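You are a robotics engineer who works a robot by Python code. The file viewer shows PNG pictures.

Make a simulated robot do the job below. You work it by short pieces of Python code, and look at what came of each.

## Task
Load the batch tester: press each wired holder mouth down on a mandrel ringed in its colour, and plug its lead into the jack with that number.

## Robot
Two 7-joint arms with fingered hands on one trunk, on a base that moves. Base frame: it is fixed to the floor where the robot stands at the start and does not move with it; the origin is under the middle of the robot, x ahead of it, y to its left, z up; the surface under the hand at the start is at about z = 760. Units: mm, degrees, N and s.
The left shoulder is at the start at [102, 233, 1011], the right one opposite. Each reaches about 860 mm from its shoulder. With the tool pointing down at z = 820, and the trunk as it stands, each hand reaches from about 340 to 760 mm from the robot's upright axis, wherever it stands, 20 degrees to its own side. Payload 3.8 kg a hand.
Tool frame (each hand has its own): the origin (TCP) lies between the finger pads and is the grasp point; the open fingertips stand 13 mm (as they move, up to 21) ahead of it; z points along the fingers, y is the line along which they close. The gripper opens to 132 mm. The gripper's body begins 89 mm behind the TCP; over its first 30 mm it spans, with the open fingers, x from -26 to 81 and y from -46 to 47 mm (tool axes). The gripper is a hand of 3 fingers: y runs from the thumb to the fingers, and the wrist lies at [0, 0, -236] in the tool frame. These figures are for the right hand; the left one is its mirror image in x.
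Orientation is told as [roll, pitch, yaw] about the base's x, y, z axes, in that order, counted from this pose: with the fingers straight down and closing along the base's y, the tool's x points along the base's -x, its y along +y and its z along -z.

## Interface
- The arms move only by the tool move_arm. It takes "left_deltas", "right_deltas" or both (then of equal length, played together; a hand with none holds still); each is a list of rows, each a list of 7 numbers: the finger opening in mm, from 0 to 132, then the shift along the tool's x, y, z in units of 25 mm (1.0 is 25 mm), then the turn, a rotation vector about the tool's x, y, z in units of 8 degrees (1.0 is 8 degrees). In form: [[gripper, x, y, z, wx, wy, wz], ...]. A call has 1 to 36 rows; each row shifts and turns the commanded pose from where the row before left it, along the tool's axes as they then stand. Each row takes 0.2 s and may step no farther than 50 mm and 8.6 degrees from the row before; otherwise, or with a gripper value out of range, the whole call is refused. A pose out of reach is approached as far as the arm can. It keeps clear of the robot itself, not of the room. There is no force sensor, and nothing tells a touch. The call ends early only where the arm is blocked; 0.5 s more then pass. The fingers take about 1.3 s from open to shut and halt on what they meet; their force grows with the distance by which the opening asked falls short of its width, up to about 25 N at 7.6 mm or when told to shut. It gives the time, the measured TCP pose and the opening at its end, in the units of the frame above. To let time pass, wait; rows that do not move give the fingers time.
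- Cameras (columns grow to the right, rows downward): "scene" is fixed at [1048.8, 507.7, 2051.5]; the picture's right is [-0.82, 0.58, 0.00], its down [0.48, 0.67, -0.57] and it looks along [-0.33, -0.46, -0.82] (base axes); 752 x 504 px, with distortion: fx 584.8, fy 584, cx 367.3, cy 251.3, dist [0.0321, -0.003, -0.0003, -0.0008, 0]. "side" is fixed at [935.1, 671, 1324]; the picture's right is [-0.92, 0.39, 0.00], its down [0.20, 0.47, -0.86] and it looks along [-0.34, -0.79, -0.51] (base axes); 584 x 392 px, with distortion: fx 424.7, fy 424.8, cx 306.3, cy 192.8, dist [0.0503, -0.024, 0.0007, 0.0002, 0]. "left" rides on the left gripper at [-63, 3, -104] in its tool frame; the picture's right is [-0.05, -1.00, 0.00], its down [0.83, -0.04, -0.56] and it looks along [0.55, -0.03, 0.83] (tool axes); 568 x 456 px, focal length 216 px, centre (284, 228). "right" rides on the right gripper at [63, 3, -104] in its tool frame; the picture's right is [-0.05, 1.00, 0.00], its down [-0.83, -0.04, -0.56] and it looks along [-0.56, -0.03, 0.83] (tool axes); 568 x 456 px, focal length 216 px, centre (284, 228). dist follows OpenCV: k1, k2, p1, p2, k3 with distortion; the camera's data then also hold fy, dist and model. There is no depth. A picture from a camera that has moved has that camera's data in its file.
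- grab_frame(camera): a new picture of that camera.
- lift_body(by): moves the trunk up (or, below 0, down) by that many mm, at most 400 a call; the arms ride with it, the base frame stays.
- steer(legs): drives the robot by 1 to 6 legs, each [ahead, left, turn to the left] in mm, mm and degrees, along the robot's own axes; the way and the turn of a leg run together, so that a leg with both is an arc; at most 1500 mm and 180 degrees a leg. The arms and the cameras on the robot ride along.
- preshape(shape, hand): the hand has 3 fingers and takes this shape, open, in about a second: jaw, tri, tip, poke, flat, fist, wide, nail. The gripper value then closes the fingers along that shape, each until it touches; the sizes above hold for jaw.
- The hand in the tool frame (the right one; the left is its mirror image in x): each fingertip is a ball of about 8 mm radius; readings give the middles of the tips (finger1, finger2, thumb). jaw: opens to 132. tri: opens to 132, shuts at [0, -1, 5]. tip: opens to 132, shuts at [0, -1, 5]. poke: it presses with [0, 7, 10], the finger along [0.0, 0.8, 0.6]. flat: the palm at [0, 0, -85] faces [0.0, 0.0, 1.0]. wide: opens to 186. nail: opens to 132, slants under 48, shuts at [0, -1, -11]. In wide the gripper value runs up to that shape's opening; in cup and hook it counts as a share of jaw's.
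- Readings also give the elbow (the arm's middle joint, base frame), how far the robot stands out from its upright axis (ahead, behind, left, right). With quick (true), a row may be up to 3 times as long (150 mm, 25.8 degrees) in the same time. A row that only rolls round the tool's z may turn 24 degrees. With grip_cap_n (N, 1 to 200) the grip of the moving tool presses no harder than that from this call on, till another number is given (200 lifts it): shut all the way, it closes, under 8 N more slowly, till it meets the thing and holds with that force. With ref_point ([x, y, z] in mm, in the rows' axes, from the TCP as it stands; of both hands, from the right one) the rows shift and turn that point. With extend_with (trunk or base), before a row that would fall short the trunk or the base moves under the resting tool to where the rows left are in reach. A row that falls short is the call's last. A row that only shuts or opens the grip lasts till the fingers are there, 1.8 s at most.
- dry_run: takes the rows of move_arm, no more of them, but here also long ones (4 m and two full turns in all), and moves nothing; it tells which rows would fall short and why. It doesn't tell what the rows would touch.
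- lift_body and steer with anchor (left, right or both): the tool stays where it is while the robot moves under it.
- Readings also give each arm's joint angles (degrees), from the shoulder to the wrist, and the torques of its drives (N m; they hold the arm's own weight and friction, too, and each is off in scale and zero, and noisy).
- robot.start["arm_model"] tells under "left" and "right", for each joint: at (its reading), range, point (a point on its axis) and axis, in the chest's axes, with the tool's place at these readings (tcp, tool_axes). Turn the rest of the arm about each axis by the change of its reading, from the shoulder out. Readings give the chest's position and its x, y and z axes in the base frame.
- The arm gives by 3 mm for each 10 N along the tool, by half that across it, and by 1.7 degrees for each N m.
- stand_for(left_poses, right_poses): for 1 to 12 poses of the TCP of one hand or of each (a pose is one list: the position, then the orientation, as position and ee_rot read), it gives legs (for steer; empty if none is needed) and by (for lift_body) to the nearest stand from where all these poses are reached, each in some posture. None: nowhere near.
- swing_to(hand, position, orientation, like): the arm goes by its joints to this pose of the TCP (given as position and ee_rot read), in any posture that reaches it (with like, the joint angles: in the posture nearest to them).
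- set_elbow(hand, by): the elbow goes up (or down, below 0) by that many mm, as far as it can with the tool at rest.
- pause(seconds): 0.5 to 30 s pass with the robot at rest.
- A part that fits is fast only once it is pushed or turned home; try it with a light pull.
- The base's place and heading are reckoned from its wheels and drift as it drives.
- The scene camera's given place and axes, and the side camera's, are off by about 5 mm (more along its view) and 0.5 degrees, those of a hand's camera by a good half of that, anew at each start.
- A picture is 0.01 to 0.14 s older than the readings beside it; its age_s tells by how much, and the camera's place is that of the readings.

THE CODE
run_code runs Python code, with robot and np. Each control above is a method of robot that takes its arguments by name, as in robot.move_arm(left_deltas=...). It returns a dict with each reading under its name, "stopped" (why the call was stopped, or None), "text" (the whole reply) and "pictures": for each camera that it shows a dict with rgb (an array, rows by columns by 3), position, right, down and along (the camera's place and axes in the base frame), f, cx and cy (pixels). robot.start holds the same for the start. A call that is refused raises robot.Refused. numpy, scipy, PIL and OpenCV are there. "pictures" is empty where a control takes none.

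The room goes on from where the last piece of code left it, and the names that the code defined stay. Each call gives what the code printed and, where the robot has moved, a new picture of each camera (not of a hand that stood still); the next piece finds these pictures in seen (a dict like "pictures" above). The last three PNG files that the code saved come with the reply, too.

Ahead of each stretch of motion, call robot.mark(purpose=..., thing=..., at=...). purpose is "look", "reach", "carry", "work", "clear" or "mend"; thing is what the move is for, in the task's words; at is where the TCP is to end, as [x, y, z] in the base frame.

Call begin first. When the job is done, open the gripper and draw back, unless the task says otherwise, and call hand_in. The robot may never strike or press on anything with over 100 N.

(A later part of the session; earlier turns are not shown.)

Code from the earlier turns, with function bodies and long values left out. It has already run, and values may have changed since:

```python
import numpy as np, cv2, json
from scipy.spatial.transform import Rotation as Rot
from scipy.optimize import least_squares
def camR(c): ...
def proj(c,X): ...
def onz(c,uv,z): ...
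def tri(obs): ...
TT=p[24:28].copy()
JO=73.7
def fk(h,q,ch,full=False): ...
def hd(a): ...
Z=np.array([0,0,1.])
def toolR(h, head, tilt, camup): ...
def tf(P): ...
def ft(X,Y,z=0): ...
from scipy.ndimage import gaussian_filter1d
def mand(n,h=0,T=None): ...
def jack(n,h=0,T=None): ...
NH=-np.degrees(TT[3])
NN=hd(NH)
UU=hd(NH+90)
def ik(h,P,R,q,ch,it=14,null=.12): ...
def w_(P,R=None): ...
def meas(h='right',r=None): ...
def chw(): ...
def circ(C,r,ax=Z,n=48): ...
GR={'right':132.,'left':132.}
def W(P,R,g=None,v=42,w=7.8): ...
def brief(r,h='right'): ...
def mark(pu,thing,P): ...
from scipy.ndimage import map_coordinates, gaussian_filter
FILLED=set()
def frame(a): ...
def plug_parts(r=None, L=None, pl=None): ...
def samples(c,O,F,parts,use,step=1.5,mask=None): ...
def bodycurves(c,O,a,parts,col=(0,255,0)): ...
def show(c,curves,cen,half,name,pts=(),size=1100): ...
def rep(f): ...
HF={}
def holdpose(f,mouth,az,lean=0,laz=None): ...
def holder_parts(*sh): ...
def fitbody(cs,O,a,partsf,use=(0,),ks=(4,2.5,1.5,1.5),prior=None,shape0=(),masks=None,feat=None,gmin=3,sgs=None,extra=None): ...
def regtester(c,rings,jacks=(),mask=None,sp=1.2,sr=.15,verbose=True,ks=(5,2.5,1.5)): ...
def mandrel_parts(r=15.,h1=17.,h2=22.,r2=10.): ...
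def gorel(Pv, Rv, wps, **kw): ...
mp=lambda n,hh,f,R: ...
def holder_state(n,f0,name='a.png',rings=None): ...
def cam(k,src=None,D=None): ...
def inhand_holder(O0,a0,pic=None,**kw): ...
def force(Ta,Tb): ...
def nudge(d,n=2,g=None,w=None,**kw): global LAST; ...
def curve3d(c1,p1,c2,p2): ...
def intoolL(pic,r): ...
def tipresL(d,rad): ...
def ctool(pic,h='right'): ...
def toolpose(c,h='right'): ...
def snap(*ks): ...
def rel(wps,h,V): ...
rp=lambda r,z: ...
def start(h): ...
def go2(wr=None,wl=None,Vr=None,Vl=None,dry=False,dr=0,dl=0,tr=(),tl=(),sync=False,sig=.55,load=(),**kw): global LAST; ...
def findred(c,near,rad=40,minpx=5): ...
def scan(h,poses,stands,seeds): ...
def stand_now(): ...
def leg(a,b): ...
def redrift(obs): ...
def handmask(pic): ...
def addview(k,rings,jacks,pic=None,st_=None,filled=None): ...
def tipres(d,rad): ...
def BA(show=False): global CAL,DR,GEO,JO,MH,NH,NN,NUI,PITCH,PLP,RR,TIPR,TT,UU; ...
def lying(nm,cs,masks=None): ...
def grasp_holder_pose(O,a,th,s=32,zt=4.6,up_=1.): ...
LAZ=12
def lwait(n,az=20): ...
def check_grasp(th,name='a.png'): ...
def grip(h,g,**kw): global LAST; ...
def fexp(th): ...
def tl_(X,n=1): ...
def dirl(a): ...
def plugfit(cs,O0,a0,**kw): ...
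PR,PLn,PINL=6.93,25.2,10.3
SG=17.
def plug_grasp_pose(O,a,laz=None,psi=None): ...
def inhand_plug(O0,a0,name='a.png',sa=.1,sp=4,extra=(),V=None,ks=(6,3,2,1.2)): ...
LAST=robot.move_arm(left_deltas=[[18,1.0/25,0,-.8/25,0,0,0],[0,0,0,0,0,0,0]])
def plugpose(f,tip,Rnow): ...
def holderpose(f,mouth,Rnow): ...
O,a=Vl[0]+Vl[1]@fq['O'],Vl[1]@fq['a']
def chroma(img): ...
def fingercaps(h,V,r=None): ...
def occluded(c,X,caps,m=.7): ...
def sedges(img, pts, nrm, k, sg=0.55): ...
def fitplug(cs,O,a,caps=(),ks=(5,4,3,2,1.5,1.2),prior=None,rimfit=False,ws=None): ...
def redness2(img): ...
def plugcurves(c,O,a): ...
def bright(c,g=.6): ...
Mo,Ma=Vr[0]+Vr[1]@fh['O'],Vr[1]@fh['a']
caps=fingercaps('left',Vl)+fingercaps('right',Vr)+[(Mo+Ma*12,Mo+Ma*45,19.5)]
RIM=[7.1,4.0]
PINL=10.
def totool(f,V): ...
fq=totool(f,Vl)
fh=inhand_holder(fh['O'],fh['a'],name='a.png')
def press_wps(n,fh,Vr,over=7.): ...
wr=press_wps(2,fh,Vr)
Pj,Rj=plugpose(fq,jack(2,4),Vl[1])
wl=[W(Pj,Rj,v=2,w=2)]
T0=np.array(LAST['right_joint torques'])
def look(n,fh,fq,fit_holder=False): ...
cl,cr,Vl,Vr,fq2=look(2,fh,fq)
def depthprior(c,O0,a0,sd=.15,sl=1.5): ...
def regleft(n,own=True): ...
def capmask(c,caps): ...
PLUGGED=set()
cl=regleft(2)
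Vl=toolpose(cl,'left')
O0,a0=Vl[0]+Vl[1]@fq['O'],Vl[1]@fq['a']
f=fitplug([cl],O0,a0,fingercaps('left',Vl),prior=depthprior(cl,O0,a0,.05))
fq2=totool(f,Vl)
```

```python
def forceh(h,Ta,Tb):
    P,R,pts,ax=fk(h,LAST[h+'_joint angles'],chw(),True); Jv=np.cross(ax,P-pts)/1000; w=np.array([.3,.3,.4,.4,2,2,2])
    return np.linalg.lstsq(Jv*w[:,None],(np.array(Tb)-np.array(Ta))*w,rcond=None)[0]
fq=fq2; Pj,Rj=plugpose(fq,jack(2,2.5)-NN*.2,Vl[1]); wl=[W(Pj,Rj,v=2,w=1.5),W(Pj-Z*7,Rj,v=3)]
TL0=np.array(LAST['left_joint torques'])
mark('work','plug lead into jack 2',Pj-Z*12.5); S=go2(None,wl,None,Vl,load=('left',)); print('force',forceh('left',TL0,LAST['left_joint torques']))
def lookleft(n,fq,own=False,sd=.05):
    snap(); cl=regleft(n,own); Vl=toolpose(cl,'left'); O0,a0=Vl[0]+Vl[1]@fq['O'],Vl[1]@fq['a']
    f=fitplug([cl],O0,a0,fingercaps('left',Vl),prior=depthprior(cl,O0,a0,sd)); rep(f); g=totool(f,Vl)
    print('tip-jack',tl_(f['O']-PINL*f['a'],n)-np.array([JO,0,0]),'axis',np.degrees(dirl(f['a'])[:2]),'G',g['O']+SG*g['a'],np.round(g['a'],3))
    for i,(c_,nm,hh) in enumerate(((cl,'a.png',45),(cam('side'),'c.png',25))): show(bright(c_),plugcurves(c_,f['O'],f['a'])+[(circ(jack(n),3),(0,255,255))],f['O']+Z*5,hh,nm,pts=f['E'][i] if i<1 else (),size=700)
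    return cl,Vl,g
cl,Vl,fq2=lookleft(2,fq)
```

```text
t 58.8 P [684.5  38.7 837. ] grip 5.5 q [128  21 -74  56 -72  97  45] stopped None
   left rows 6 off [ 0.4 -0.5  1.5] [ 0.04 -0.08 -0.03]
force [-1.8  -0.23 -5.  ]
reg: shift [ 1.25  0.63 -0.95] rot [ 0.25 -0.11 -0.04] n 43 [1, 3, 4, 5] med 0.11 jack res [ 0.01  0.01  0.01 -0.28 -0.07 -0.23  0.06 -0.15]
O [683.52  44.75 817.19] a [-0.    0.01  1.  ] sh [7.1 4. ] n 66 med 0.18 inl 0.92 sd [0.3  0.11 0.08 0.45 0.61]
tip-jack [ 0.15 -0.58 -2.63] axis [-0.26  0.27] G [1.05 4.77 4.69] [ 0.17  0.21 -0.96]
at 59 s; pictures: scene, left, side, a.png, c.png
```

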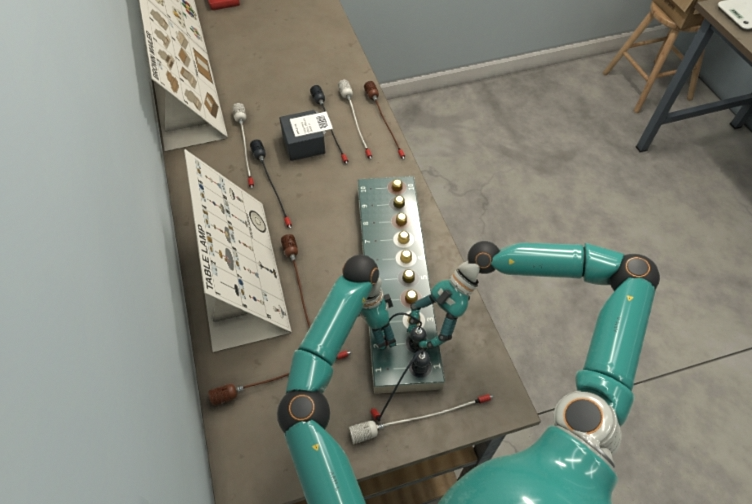

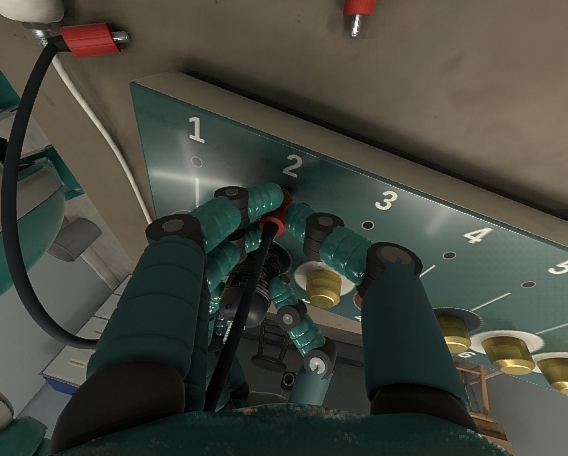

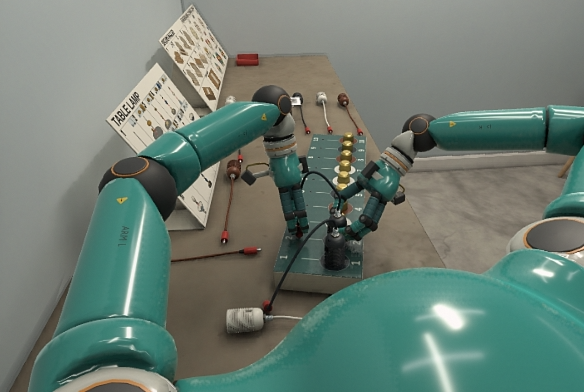

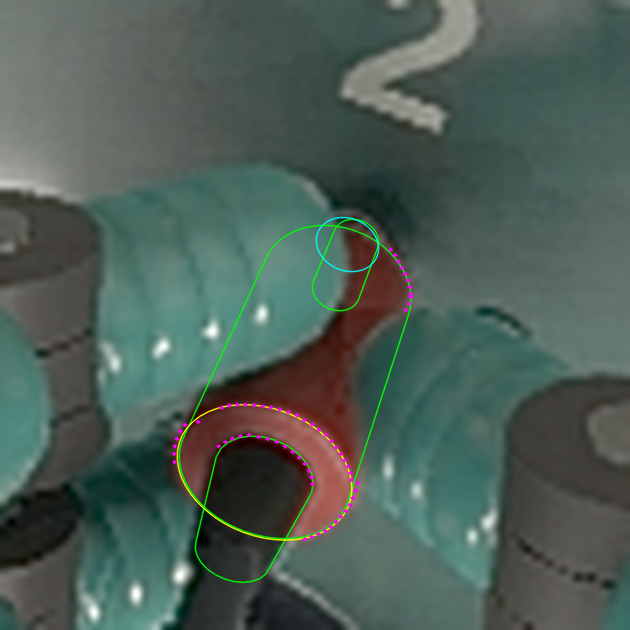

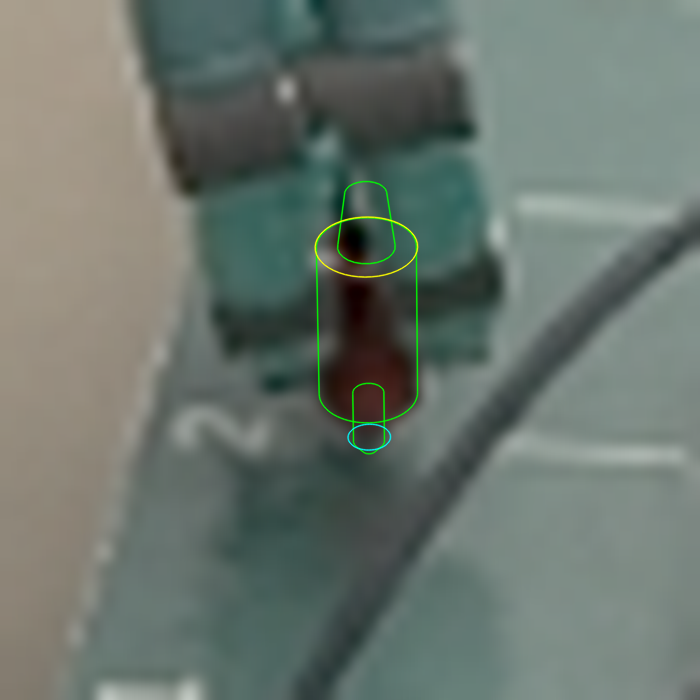

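```python
fq=fq2; Pj,Rj=plugpose(fq,jack(2,-14.5),Vl[1]); wl=[W(Pj,Vl[1],v=3.5)]
wl=[W(Vl[0]-Z*11.9+UU*.3,Vl[1],v=3.5)]
S=go2(None,wl,None,Vl,load=('left',)); print('force',forceh('left',TL0,LAST['left_joint torques']),LAST['left_fingertips'])
cl,Vl,fq2=lookleft(2,fq,sd=.3)
```

```text
t 59.9 P [686.1  38.8 829.6] grip 5.6 q [127  22 -74  56 -72  96  45] stopped None
   left rows 5 off [ 1.4 -0.2  4.5] [-0.14  0.25  0.03]
force [ 0.76  0.8  -9.53] [[-12.0, 8.9, 4.3], [11.5, 11.4, 5.2], [0.4, -7.5, 1.8]]
reg: shift [ 1.48  0.58 -0.47] rot [ 0.1  -0.06 -0.09] n 42 [3, 4, 5] med 0.105 jack res [-0.02 -0.11 -0.08 -0.18  0.05 -0.26]
O [683.79  44.83 810.09] a [0.02 0.02 1.  ] sh [7.1 4. ] n 64 med 0.22 inl 0.88 sd [0.4  0.16 0.23 0.6  0.69]
tip-jack [ 0.19 -0.59 -9.73] axis [0.62 1.5 ] G [1.15 5.04 4.25] [ 0.15  0.23 -0.96]
at 60 s; pictures: scene, left, side, a.png, c.png
```

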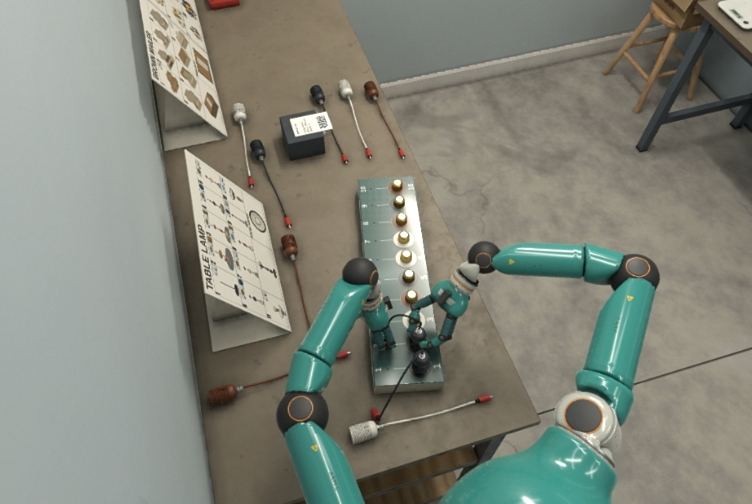

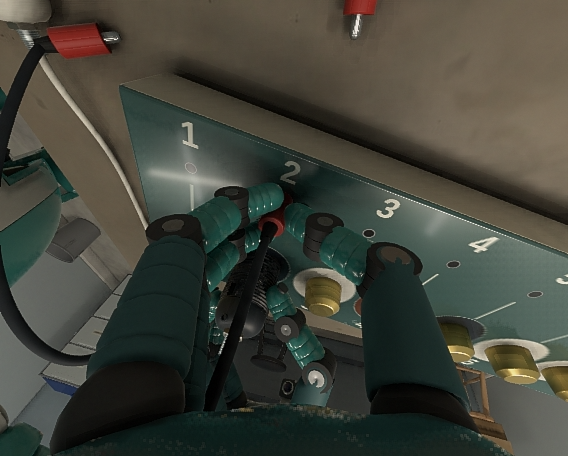

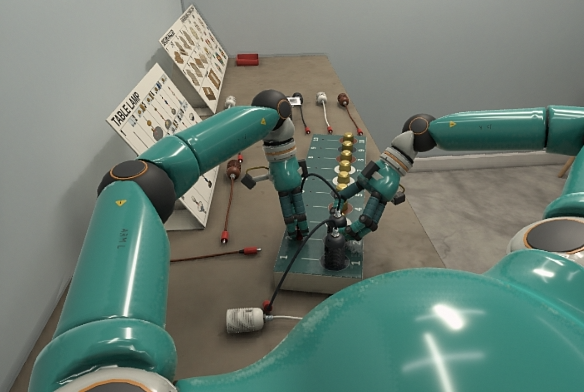

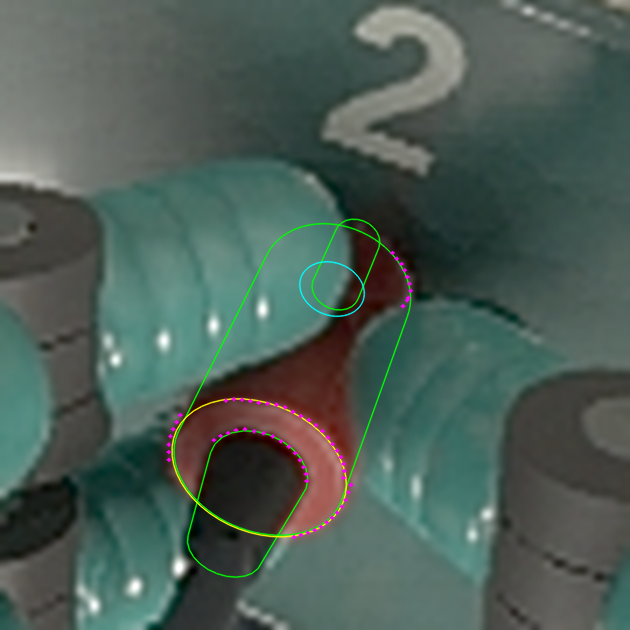

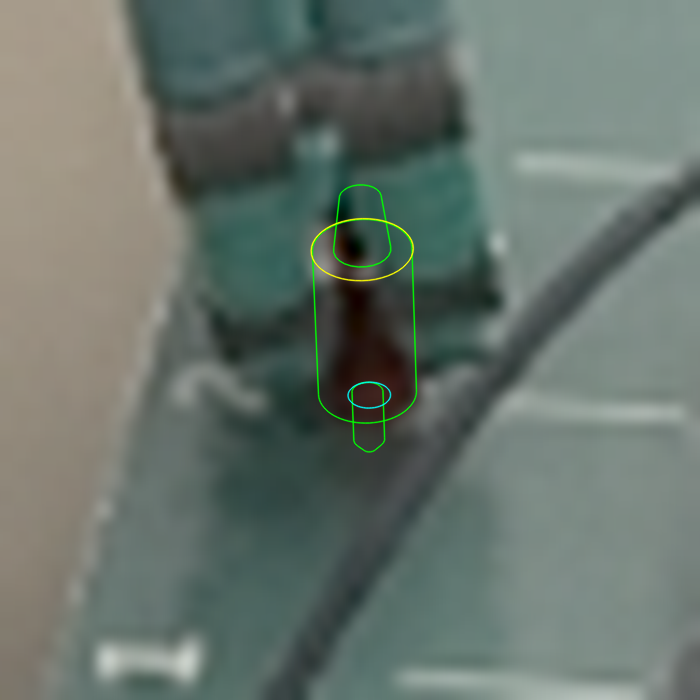

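```python
PLUGGED.add(2); ch=chw()
print('elbow at lwait',tf(fk('left',[116,53,-63,89,-68,83,42],ch,True)[2][3]),'now',tf(w_(LAST['left_elbow'])),'right',tf(w_(LAST['right_elbow'])))
print('wall',[tf(onz(cam('scene'),q,760.5)) for q in [(213,500),(190,330),(165,152)]])
cS=cam('scene'); HF['W1']=lying('W1',[cS,cam('side'),regleft(2,False)])
show(cS,bodycurves(cS,HF['W1']['O'],HF['W1']['a'],holder_parts()),HF['W1']['O'],40,'a.png',size=640)
def trace(S,h,f=None,every=2):
    q=LAST[h+'_joint angles']; ch=chw()
    for i,(a,b_,_) in enumerate(S[h]):
        q,e,_,el=ik(h,a,b_,q,ch,8,.05)
        if i%every==0 or i==len(S[h])-1: print(i,'tcp' if f is None else 'mouth',np.round(tf(a if f is None else a+b_@f['O'])),'wrist',np.round(tf(a-236*b_[:,2])),'elbow',np.round(tf(el)),np.round(q).astype(int),round(e,1))
Pg,Rg,head=grasp_holder_pose(HF['W1']['O'],HF['W1']['a'],38)
Pr,Rr=meas(); Pl,Rl_=meas('left')
def release_r(): 
    P,R=meas(); return [W(P,R,20,v=8),W(P+Z*.3,R,45,v=10),W(P-R[:,2]*50+Z*10,R,47,v=26)]
def release_l():
    P,R=meas('left'); return [W(P,R,0,v=6),W(P+Z*.5,R,28,v=10),W(P+NN*40+Z*28,R,34,v=22)]
wr=release_r()+[W(ft(520,300,990),toolR('right',head+20,25,False),48,w=9),W(ft(640,410,960),toolR('right',head-90,0,True),48,w=9),W(Pg+Z*55-hd(head)*5,Rg,48,v=35,w=9),W(Pg,Rg,48,v=16)]
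for a in wr: a['w']=min(a['w'],8.3)
wl=release_l()+[W(ft(790,165,900),toolR('left',NH+180+LAZ,18,False),36,v=30)]
S=go2(wr,wl,dry=True); trace(S,'right',None,3); trace(S,'left',None,12)
```

```text
elbow at lwait [1027.36  513.44 1023.92] now [ 859.47  432.71 1036.1 ] right [ 150.34  356.27 1049.7 ]
wall [array([1078.78,  458.67,  760.5 ]), array([1076.19,   50.38,  760.5 ]), array([1071.57, -576.96,  760.5 ])]
reg: shift [ 1.48  0.58 -0.47] rot [ 0.1  -0.06 -0.09] n 42 [3, 4, 5] med 0.105 jack res [-0.02 -0.11 -0.08 -0.18  0.05 -0.26]
O [860.9  166.05 777.34] a [-0.95  0.3   0.01] sh [] n 249 med 0.31 inl 0.83 sd [0.09 0.25 0.21 0.25 0.34]
  moved [-0.06 -0.9  -0.13] head -17.7
33 rows ['every row is in reach']
0 tcp [563. 263. 838.] wrist [401. 199. 997.] elbow [ 153.  358. 1050.] [103  94 -75 112 -39  53  22] 0.0
3 tcp [546. 257. 864.] wrist [ 383.  193. 1022.] elbow [ 144.  369. 1060.] [105  97 -74 111 -37  57  21] 0.0
6 tcp [523. 283. 955.] wrist [ 403.  238. 1153.] elbow [ 146.  378. 1093.] [121  98 -67 114 -47  76  45] 0.0
9 tcp [548. 325. 983.] wrist [ 477.  288. 1205.] elbow [ 198.  341. 1111.] [130  87 -64 116 -52  89  50] 0.0
12 tcp [588. 362. 973.] wrist [ 552.  332. 1204.] elbow [ 265.  310. 1121.] [134  74 -64 118 -56  94  41] 0.0
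15 tcp [628. 399. 963.] wrist [ 620.  390. 1199.] elbow [ 343.  297. 1136.] [138  60 -66 118 -60  97  31] 0.0
18 tcp [656. 411. 938.] wrist [ 632.  430. 1172.] elbow [ 369.  293. 1129.] [137  55 -65 123 -69  93  17] 0.0
21 tcp [679. 413. 907.] wrist [ 614.  446. 1132.] elbow [ 363.  285. 1104.] [132  55 -65 132 -83  85   1] 0.0
24 tcp [703. 416. 876.] wrist [ 596.  443. 1085.] elbow [ 348.  277. 1069.] [124  57 -66 137 -97  76 -19] 0.0
27 tcp [726. 418. 845.] wrist [ 586.  424. 1035.] elbow [ 328.  274. 1028.] [ 115   59  -68  139 -108   63  -43] 0.0
30 tcp [734. 418. 801.] wrist [589. 418. 987.] elbow [327. 273. 993.] [ 109   57  -72  138 -117   59  -48] 0.0
32 tcp [736. 418. 784.] wrist [590. 418. 970.] elbow [329. 274. 980.] [ 107   56  -74  137 -121   58  -48] 0.0
0 tcp [641. 244. 826.] wrist [ 682.  197. 1054.] elbow [ 862.  435. 1034.] [127  22 -74  57 -72  95  45] 0.0
12 tcp [790. 165. 900.] wrist [ 863.  164. 1124.] elbow [ 915.  453. 1070.] [131  33 -74  40 -69  95  17] 0.0
24 tcp [790. 165. 900.] wrist [ 863.  164. 1124.] elbow [ 914.  454. 1074.] [131  33 -77  40 -66  94  17] 0.0
32 tcp [790. 165. 900.] wrist [ 863.  164. 1124.] elbow [ 914.  454. 1076.] [132  33 -79  40 -65  94  17] 0.0
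at 60 s; pictures: scene, side, a.png
```

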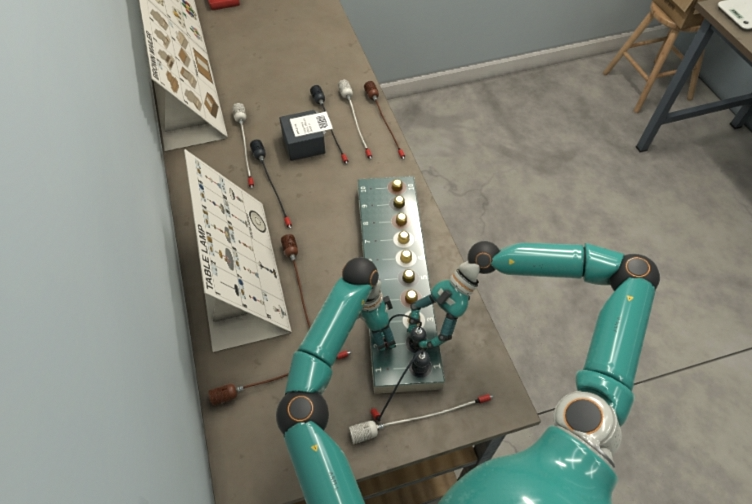

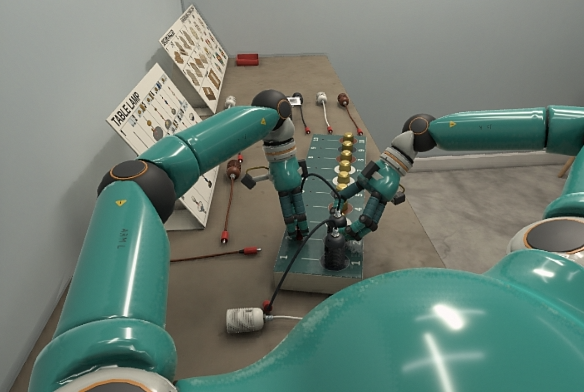

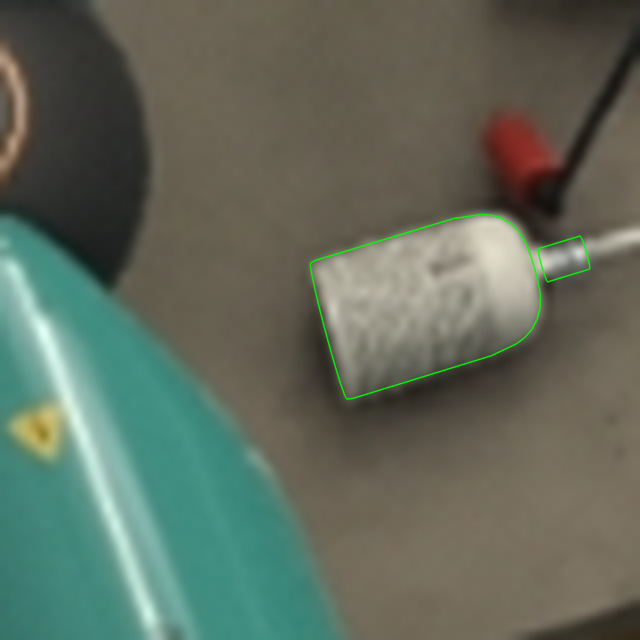

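```python
_brief=brief
def brief(r,h='right'):
    _brief(r,h); print('   elbow(tf)',np.round(tf(w_(r[h+'_elbow']))))
wr0,wl0=release_r(),release_l()
mark('clear','holder 2 and its plug',wr0[-1]['P']); S=go2(wr0,wl0)
snap()
def seatcheck(n,name='a.png',name2='b.png'):
    cl=regleft(n,False); Vl=toolpose(cl,'left'); nb=[k for k in (n-1,n,n+1,n+2,n+3) if 1<=k<=10]
    cr=cam('right'); cr=regtester(cr,nb,[k for k in nb if k>n],mask=capmask(cr,fingercaps('right',toolpose(cr)))); Vr=toolpose(cr)
    caps=fingercaps('left',Vl)+fingercaps('right',Vr)+[(mand(k,12),mand(k,45),19.5) for k in FILLED]
    f=fitplug([cl,cr,cam('side')],jack(n),Z,caps,ks=(3,2,1.5,1.2),prior=lambda O,a:list((O-jack(n))[:2]/.3)+list(a[:2]/.02)); print('plug front above panel',(f['O']-jack(n)),np.degrees(dirl(f['a'])[:2]),f['n'],round(f['med'],2))
    g=fitbody([cr,cl],mand(n),Z,holder_parts,use=(0,1),masks=[capmask(cr,fingercaps('right',Vr)),capmask(cl,fingercaps('left',Vl))],ks=(2,1.5,1.2),prior=lambda O,a:list((O-mand(n))[:2]/.3)+list(a[:2]/.01)); print('holder mouth above panel',g['O']-mand(n),np.degrees(dirl(g['a'])[:2]),g['n'],round(g['med'],2))
    for c_,nm,X in ((cl,name,jack(n,15)),(cr,name2,mand(n,25))): show(bright(c_,.7),plugcurves(c_,jack(n),Z)+bodycurves(c_,mand(n),Z,holder_parts()),X,70,nm,size=840)
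seatcheck(2)
```

```text
t 61.6 P [577.4  81.1 886.6] grip 46.6 q [106  99 -72 109 -35  62  20] stopped None
   elbow(tf) [ 136.  379. 1067.]
   right rows 6 off [-1.7  2.2  0.8] [0.32 0.22 0.17]
t 61.6 P [719.7  18.2 856.9] grip 33.9 q [129  25 -73  54 -71 100  41] stopped None
   elbow(tf) [ 876.  439. 1046.]
   left rows 6 off [-0.9 -0.3 -0.7] [ 0.14 -0.25  0.07]
reg: shift [ 1.35  0.03 -0.74] rot [-0.18  0.    0.03] n 37 [5] med 0.065 jack res [ 0.05 -0.11]
reg: shift [ 0.62 -1.17 -0.31] rot [-0.01 -0.01 -0.1 ] n 70 [3, 4] med 0.065 jack res [-0.01 -0.32  0.43 -0.09]
plug front above panel [ 0.24 -0.3   0.81] [ 2.07 -1.9 ] 180 0.22
holder mouth above panel [-0.57  0.05  1.31] [-1.35 -0.69] 303 0.33
at 62 s; pictures: scene, right, left, side, a.png, b.png
```

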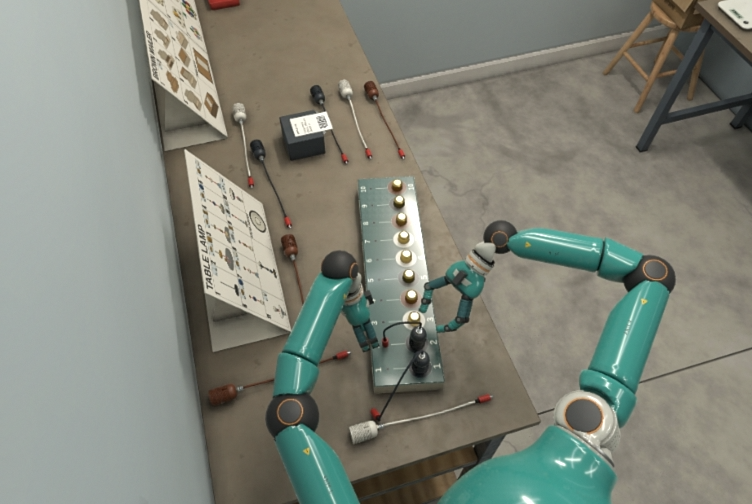

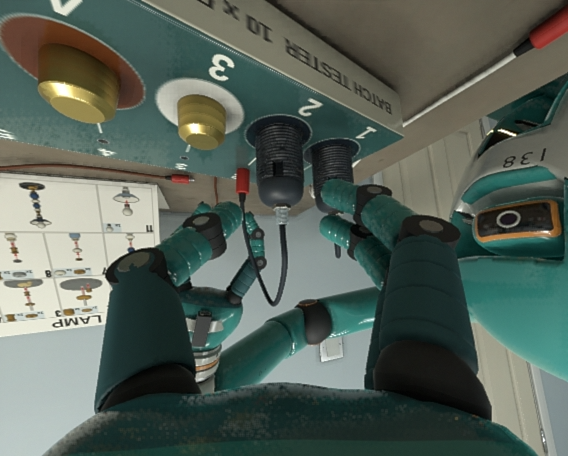

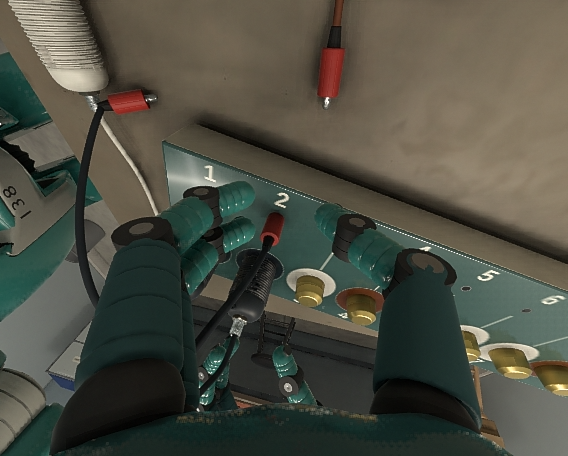

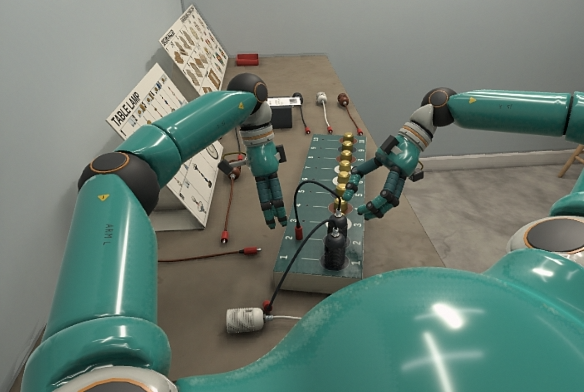

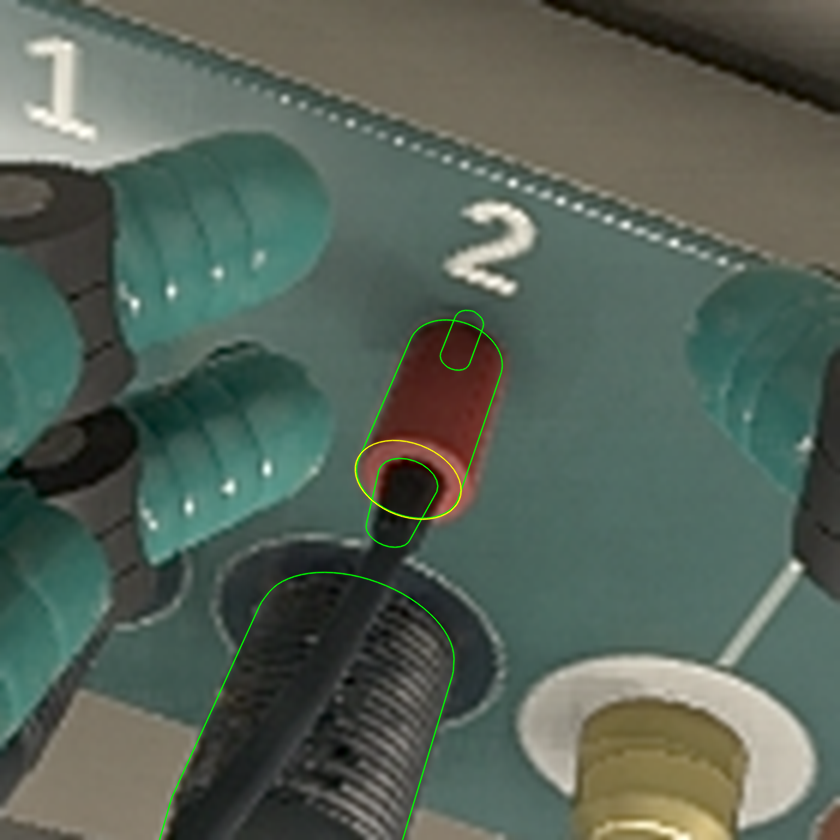

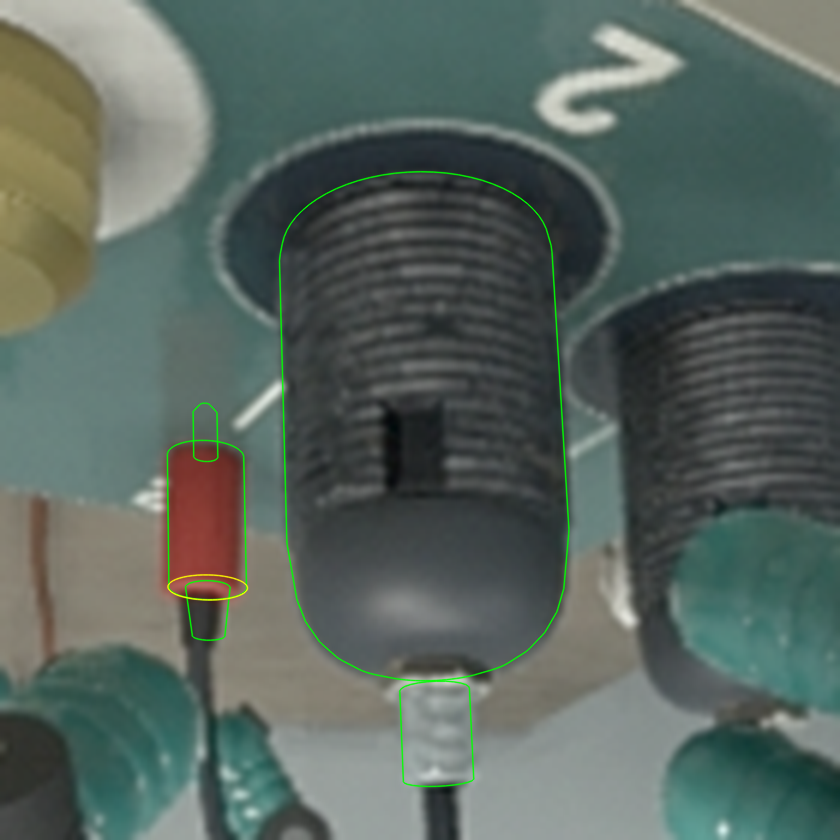

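```python
wr=[W(ft(530,290,985),toolR('right',head+18,24,False),48,w=8.3),W(ft(640,410,965),toolR('right',head-90,0,True),48,w=8.3),W(Pg+Z*55-hd(head)*5,Rg,48,v=35,w=8.3),W(Pg,Rg,48,v=16)]
wl=[W(ft(790,165,900),toolR('left',NH+180+LAZ,18,False),36,v=25)]
S=go2(wr,wl,dry=True)
if S['ok']:
    mark('reach','white wired holder',Pg); S=go2(wr,wl); snap(); fh=check_grasp(38)
```

```text
29 rows ['every row is in reach']
t 67.9 P [826.7 175.4 783.9] grip 48.0 q [ 105   56  -72  137 -120   60  -49] stopped None
   elbow(tf) [330. 272. 971.]
   right rows 29 off [-0.8 -0.6  0.3] [0.   0.   0.52]
t 67.9 P [803.4 -82.8 899. ] grip 35.4 q [129  32 -69  38 -73  97  17] stopped None
   elbow(tf) [ 910.  452. 1066.]
   left rows 29 off [ 0.5 -1.2 -1. ] [ 0.27 -0.09  0.05]
O [26.13 -2.28 24.31] a [-0.79 -0.01 -0.61] sh [] n 258 med 0.28 inl 0.93 sd [0.13 0.06 0.19 0.23 0.28]
theta 37.7 G [ 0.82 -2.53  4.73]
[[12.1, 30.8, 4.4], [-12.6, 32.1, 4.8], [0.5, -32.9, 3.9]]
at 69 s; pictures: scene, right, left, side, a.png
```

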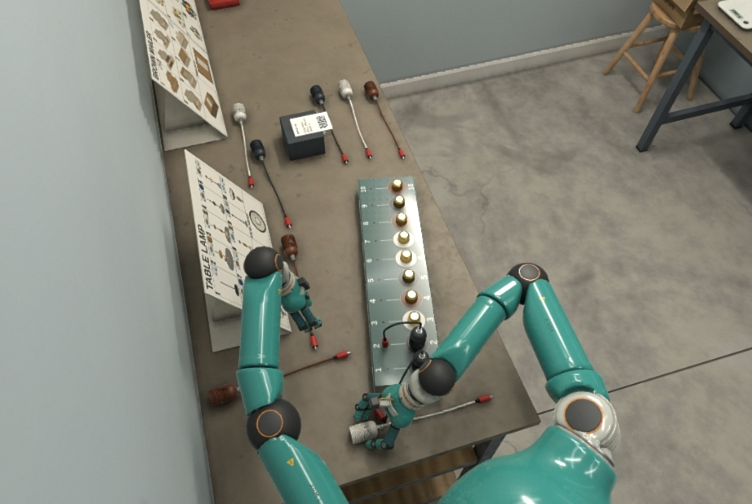

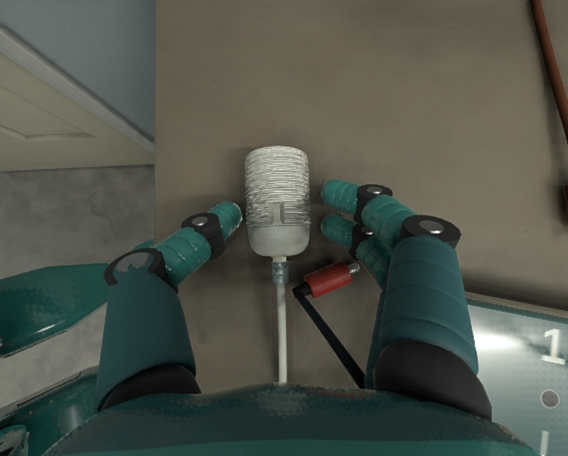

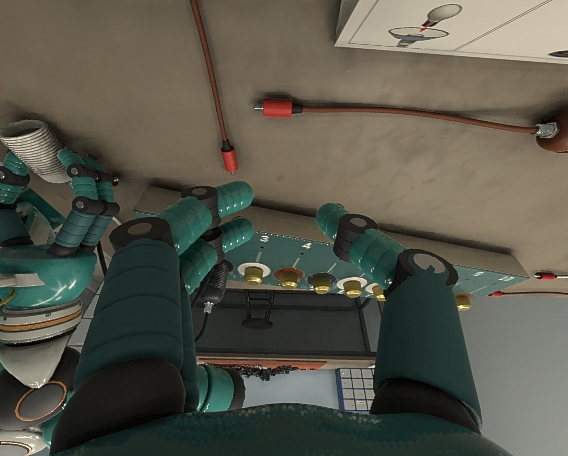

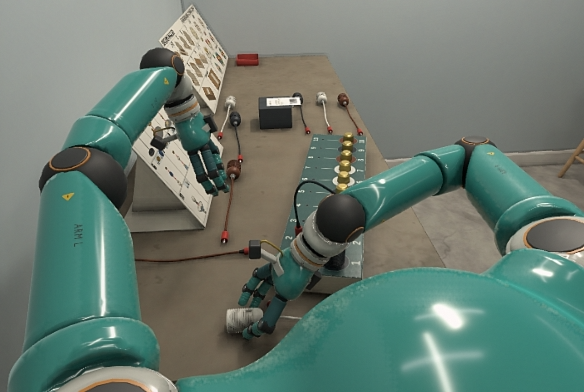

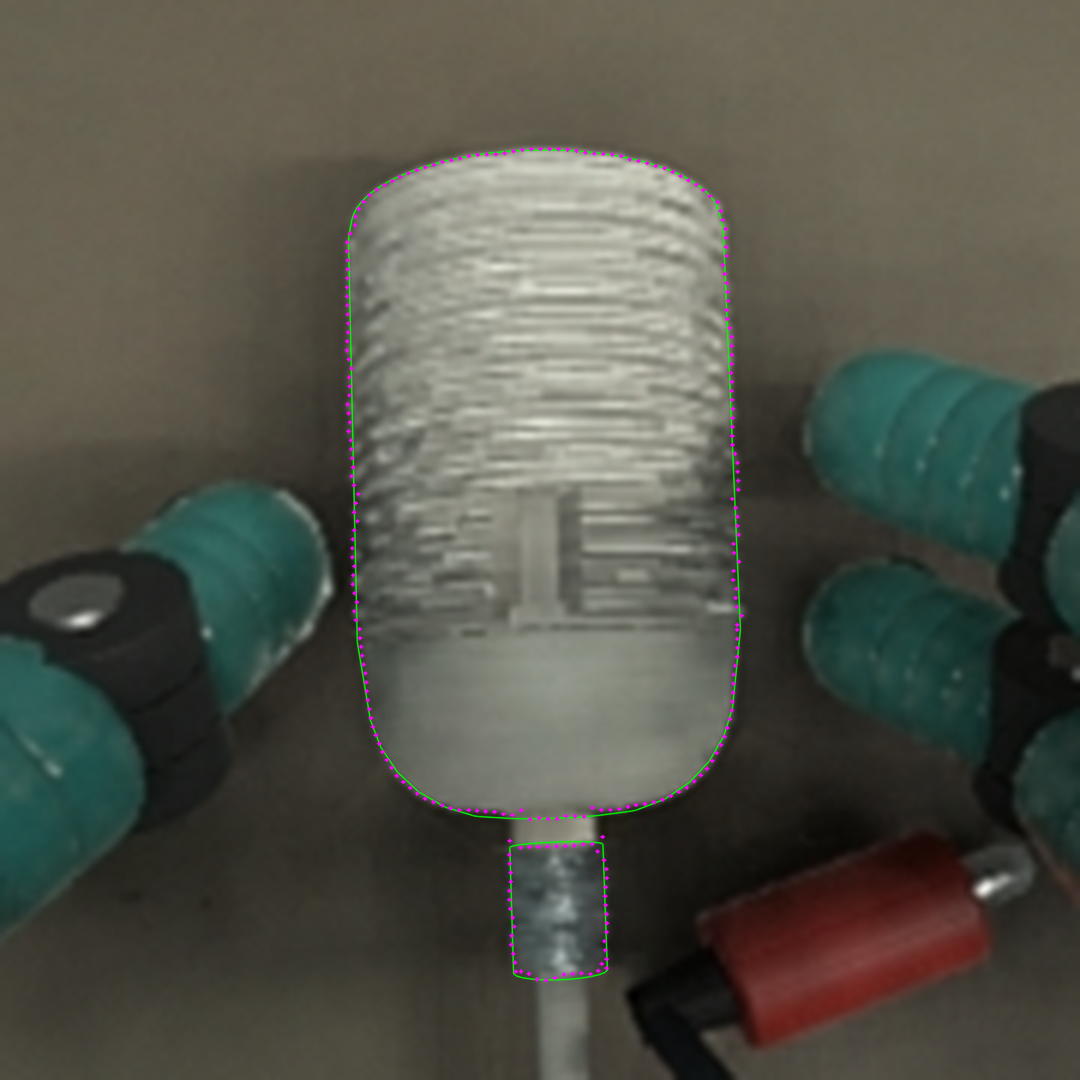

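```python
cR=cam('right'); p1=fitplug([cR,cam('scene'),cam('side')],[787.3,143.3,767.5],[.12,.87,.47],[],ks=(8,5,3,2,1.2)); rep(p1); print(tl_(p1['O']),np.degrees(np.arcsin(p1['a'][2])))
fe=fexp(38.5); P,R=meas(); P=P-R[:,1]*2.8
tb=lambda a:a-17.6
def hp(X,Y,z,az,lean,v=42,w=8.2,laz=None): return W(*holdpose(fe,ft(X,Y,z),tb(az),lean,tb(az if laz is None else laz)),v=v,w=w)
def hover(n,az=8,z=135): return W(*holdpose(fe,mand(n,z)-UU*8,NH+az),v=24,w=6.5)
wr=[W(P+Z*28,R,v=20),hp(768,420,880,178,80),hp(748,395,985,150,62),hp(700,310,1010,95,45),hp(615,228,985,28,22),hover(3)]
GR['right']=20; S=go2(wr,dry=True); GR['right']=48; trace(S,'right',fe,3)
```

```text
O [785.8  138.82 774.93] a [-0.07  0.99 -0.1 ] sh [7.1 4. ] n 78 med 0.15 inl 0.78 sd [0.31 0.24 1.24 3.72 0.81]
[114.3   72.48 -34.89] -5.914641286252038
31 rows ['every row is in reach']
0 mouth [770. 417. 785.] wrist [590. 417. 975.] elbow [327. 273. 976.] [ 106   57  -71  137 -119   60  -50] 0.0
3 mouth [768. 419. 871.] wrist [ 618.  426. 1086.] elbow [ 362.  273. 1057.] [123  54 -65 132 -94  71 -49] 0.0
6 mouth [755. 402. 952.] wrist [ 664.  434. 1196.] elbow [ 406.  297. 1136.] [139  49 -64 116 -74  89 -36] 0.0
9 mouth [737. 372. 991.] wrist [ 694.  405. 1248.] elbow [ 420.  314. 1169.] [147  46 -68 101 -64  99 -24] 0.0
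12 mouth [ 717.  335. 1001.] wrist [ 702.  351. 1263.] elbow [ 417.  318. 1177.] [149  47 -73  90 -59 102 -11] 0.0
15 mouth [ 693.  303. 1008.] wrist [ 689.  290. 1270.] elbow [ 405.  318. 1178.] [149  49 -78  82 -54 104   2] 0.0
18 mouth [661. 274. 999.] wrist [ 628.  234. 1256.] elbow [ 354.  309. 1164.] [146  58 -80  83 -50  98  16] 0.0
21 mouth [632. 246. 990.] wrist [ 563.  194. 1238.] elbow [ 302.  309. 1148.] [143  68 -81  85 -47  91  31] 0.0
24 mouth [604. 224. 978.] wrist [ 490.  180. 1210.] elbow [ 241.  323. 1129.] [139  79 -81  92 -46  80  44] 0.0
27 mouth [573. 211. 958.] wrist [ 409.  197. 1163.] elbow [ 167.  363. 1105.] [132  94 -80 104 -45  63  50] 0.0
30 mouth [551. 200. 945.] wrist [ 362.  216. 1127.] elbow [ 128.  400. 1095.] [127 104 -81 112 -44  50  53] 0.0
at 69 s; pictures: scene, side
```

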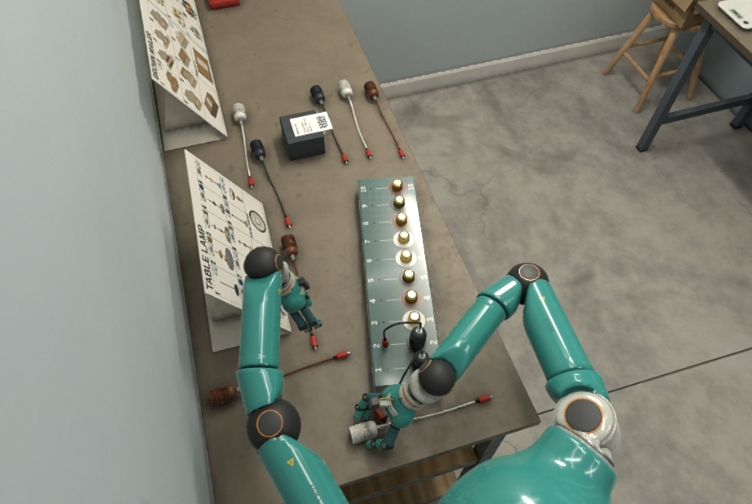

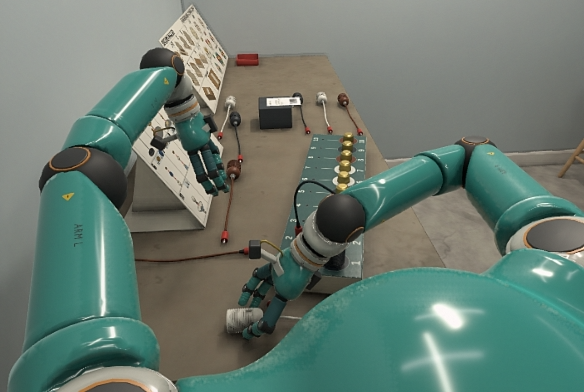

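```python
def close_on(h,d,g1,g):
    global LAST
    rows=[[float(g1)]+list(map(float,np.array(d)/25))+[0,0,0]] if np.linalg.norm(d)>1 else []
    LAST=robot.move_arm(**{h+'_deltas':rows+[[float(g),0,0,0,0,0,0]]}); GR[h]=g; brief(LAST,h); print('  ',LAST[h+'_fingertips'])
close_on('right',[0,-2.8,0],44,20)
assert 27<LAST['right_gripper_width']<35
mark('carry','white wired holder to mandrel 3',wr[-1]['P']); S=go2(wr)
```

```text
t 69.9 P [829.9 176.9 783.9] grip 31.9 q [ 105   56  -72  137 -121   60  -49] stopped None
   elbow(tf) [330. 274. 971.]
   [[11.2, 22.0, 4.3], [-12.1, 23.8, 4.3], [0.1, -22.9, 2.8]]
t 76.5 P [579.4  25.7 978.4] grip 30.1 q [123 104 -78 112 -44  50  53] stopped None
   elbow(tf) [ 127.  400. 1094.]
   right rows 31 off [-1.5  0.3 -1.5] [-0.06  0.02  0.16]
at 77 s; pictures: scene, right, side
```

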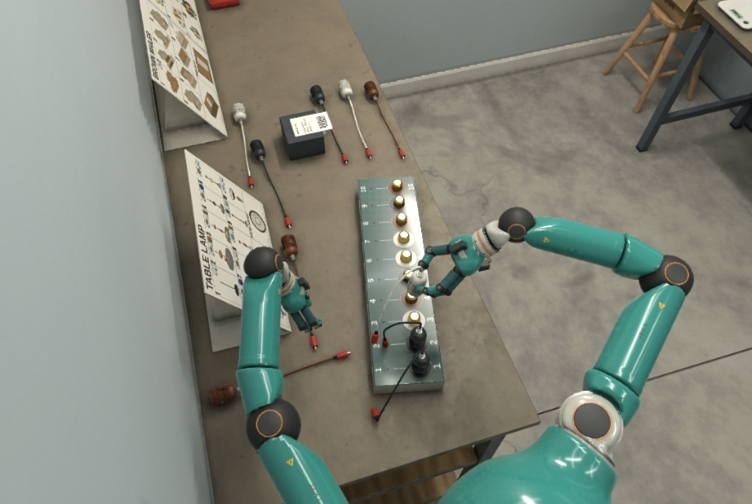

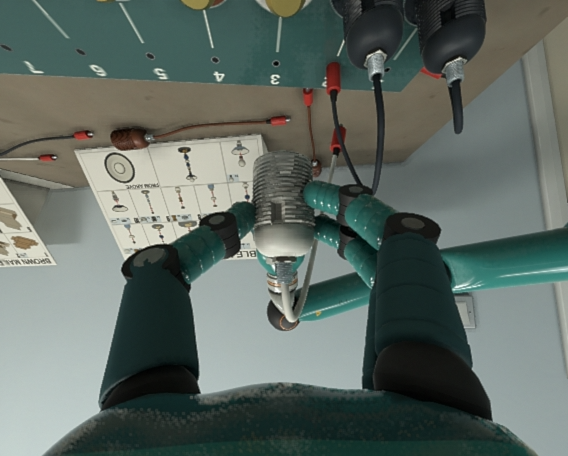

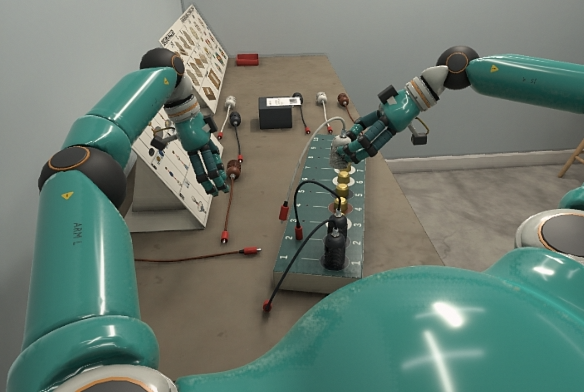

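```python
def hanging(n,near=None,extra_caps=()):
    snap(); near=mand(n,52)+hd(NH+25)*112 if near is None else near
    cl=regleft(n); Vl=toolpose(cl,'left'); nb=[k for k in (n-1,n,n+1,n+2,n+3) if 1<=k<=10]
    cr=cam('right'); cr=regtester(cr,nb,[k for k in nb if k>=n],mask=capmask(cr,fingercaps('right',toolpose(cr)))); Vr=toolpose(cr)
    cs=[cl,cr,cam('side'),cam('scene')]; bl=[[b_[1] for b_ in findred(c_,near,110*c_['f']/np.linalg.norm(near-c_['position']),4)] for c_ in cs]; best=[]
    for i in range(4):
        for j in range(i+1,4):
            for u in bl[i]:
                for v in bl[j]:
                    X,_=tri([(cs[i],u),(cs[j],v)])
                    if X[2]<TT[2]+22 or np.linalg.norm(X-near)>110: continue
                    e=[min([np.linalg.norm(proj(c_,X)[0]-w)*np.linalg.norm(X-c_['position'])/c_['f'] for w in b_]+[9]) for c_,b_ in zip(cs,bl)]; best.append((sum(e),X,np.round(e,1)))
    best.sort(key=lambda t:t[0]); X=best[0][1]; print('blob',tl_(X,n),best[0][2])
    Mo,Ma=Vr[0]+Vr[1]@fe['O'],Vr[1]@fe['a']
    caps=fingercaps('left',Vl)+fingercaps('right',Vr)+[(Mo+Ma*12,Mo+Ma*45,19.5)]+[(mand(k,12),mand(k,45),19.5) for k in FILLED]+[(jack(k,4),jack(k,22),7.5) for k in PLUGGED]
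    f=fitplug(cs,X-Z*12.6,Z,caps,prior=lambda O,a:list(a[:2]/.15)); rep(f); t=tl_(f['O'],n); print('front',t,'radial',np.hypot(*t[:2]).round(),'az',np.degrees(np.arctan2(t[1],t[0])).round(),'axis',np.degrees(dirl(f['a'])[:2]))
    for i,(nm,hh) in enumerate((('a.png',50),('b.png',50),('c.png',30))): show(bright(cs[i],.75),plugcurves(cs[i],f['O'],f['a']),X,hh,nm,pts=f['E'][i],size=600)
    return f,Vl,Vr
fp,Vl,Vr=hanging(3)
```

```text
reg: shift [ 2.2   0.58 -0.38] rot [-0.13 -0.02 -0.16] n 67 [3, 4, 3, 3, 3] med 0.12 jack res [-0.06 -0.07 -0.23 -0.25 -0.06 -0.07 -0.06 -0.07 -0.06 -0.07]
reg: shift [ 0.27 -0.52 -0.28] rot [ 0.   -0.03  0.  ] n 26 [3, 4, 5, 6] med 0.09 jack res [ 0.14 -0.05  0.08 -0.01  0.07 -0.03 -0.03  0.03]
blob [78.26 22.89 37.53] [1.4 1.6 1.9 2.8]
O [670.45   8.99 837.81] a [-0.11  0.    0.99] sh [7.1 4. ] n 130 med 0.19 inl 0.95 sd [0.3  0.18 0.33 0.57 1.28]
front [81.   22.03 27.98] radial 84.0 az 15.0 axis [-5.65 -3.24]
at 81 s; pictures: a.png, b.png, c.png
```

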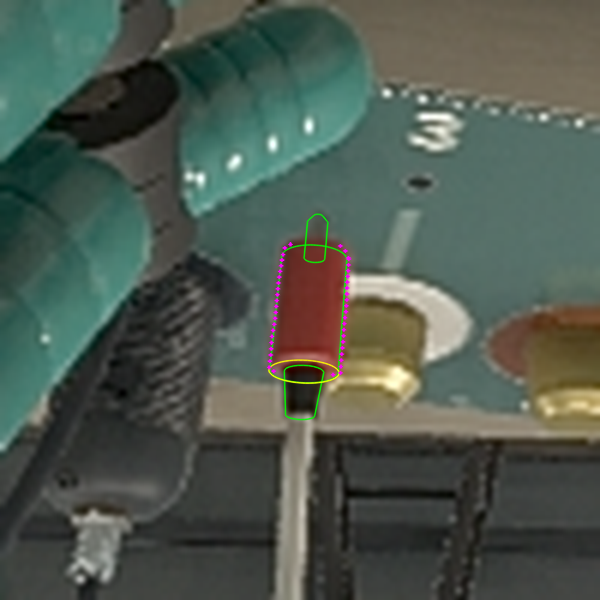

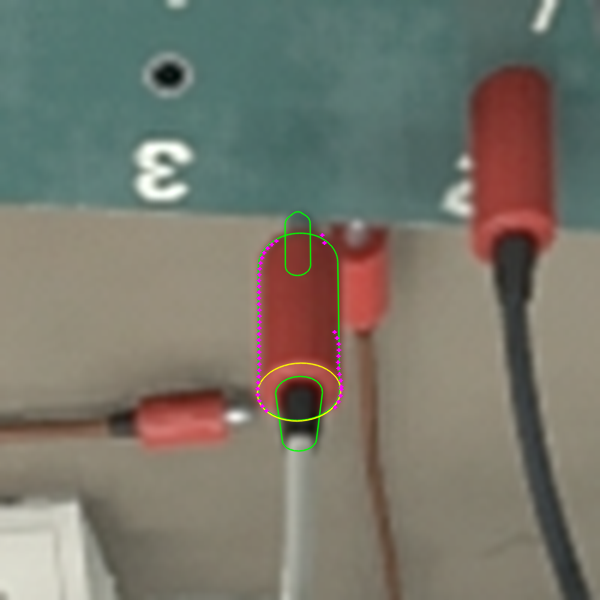

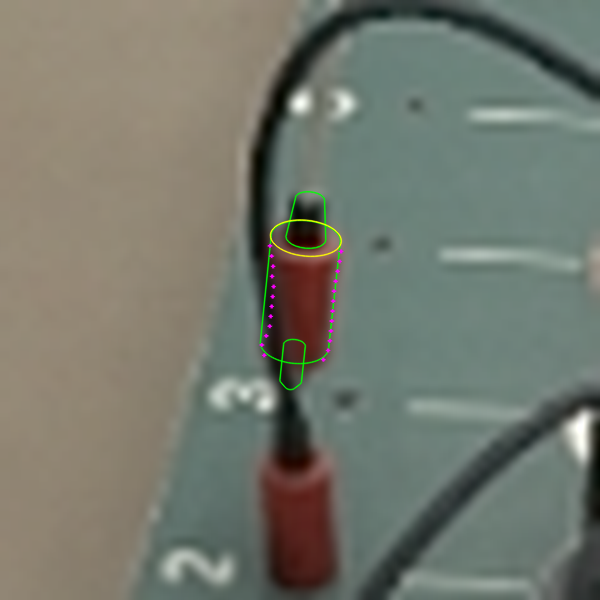

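```python
fp,Vl,Vr=hanging(3,fp['O']+Z*12)
```

```text
reg: shift [ 2.34  0.58 -0.42] rot [-0.12 -0.03 -0.16] n 67 [3, 4, 3, 3, 3] med 0.135 jack res [-0.06 -0.09 -0.23 -0.22 -0.06 -0.09 -0.06 -0.09 -0.06 -0.09]
reg: shift [ 0.27 -0.46 -0.26] rot [ 0.   -0.01 -0.  ] n 26 [3, 4, 5, 6] med 0.105 jack res [ 0.15 -0.05  0.1   0.    0.1  -0.02 -0.07  0.03]
blob [78.02 22.62 37.44] [1.1 1.3 2.  3.2]
O [670.16   8.82 836.95] a [-0.09 -0.01  0.99] sh [7.1 4. ] n 131 med 0.19 inl 0.95 sd [0.28 0.17 0.23 0.57 1.45]
front [80.83 21.74 27.12] radial 84.0 az 15.0 axis [-4.31 -3.31]
at 81 s; pictures: a.png, b.png, c.png
```

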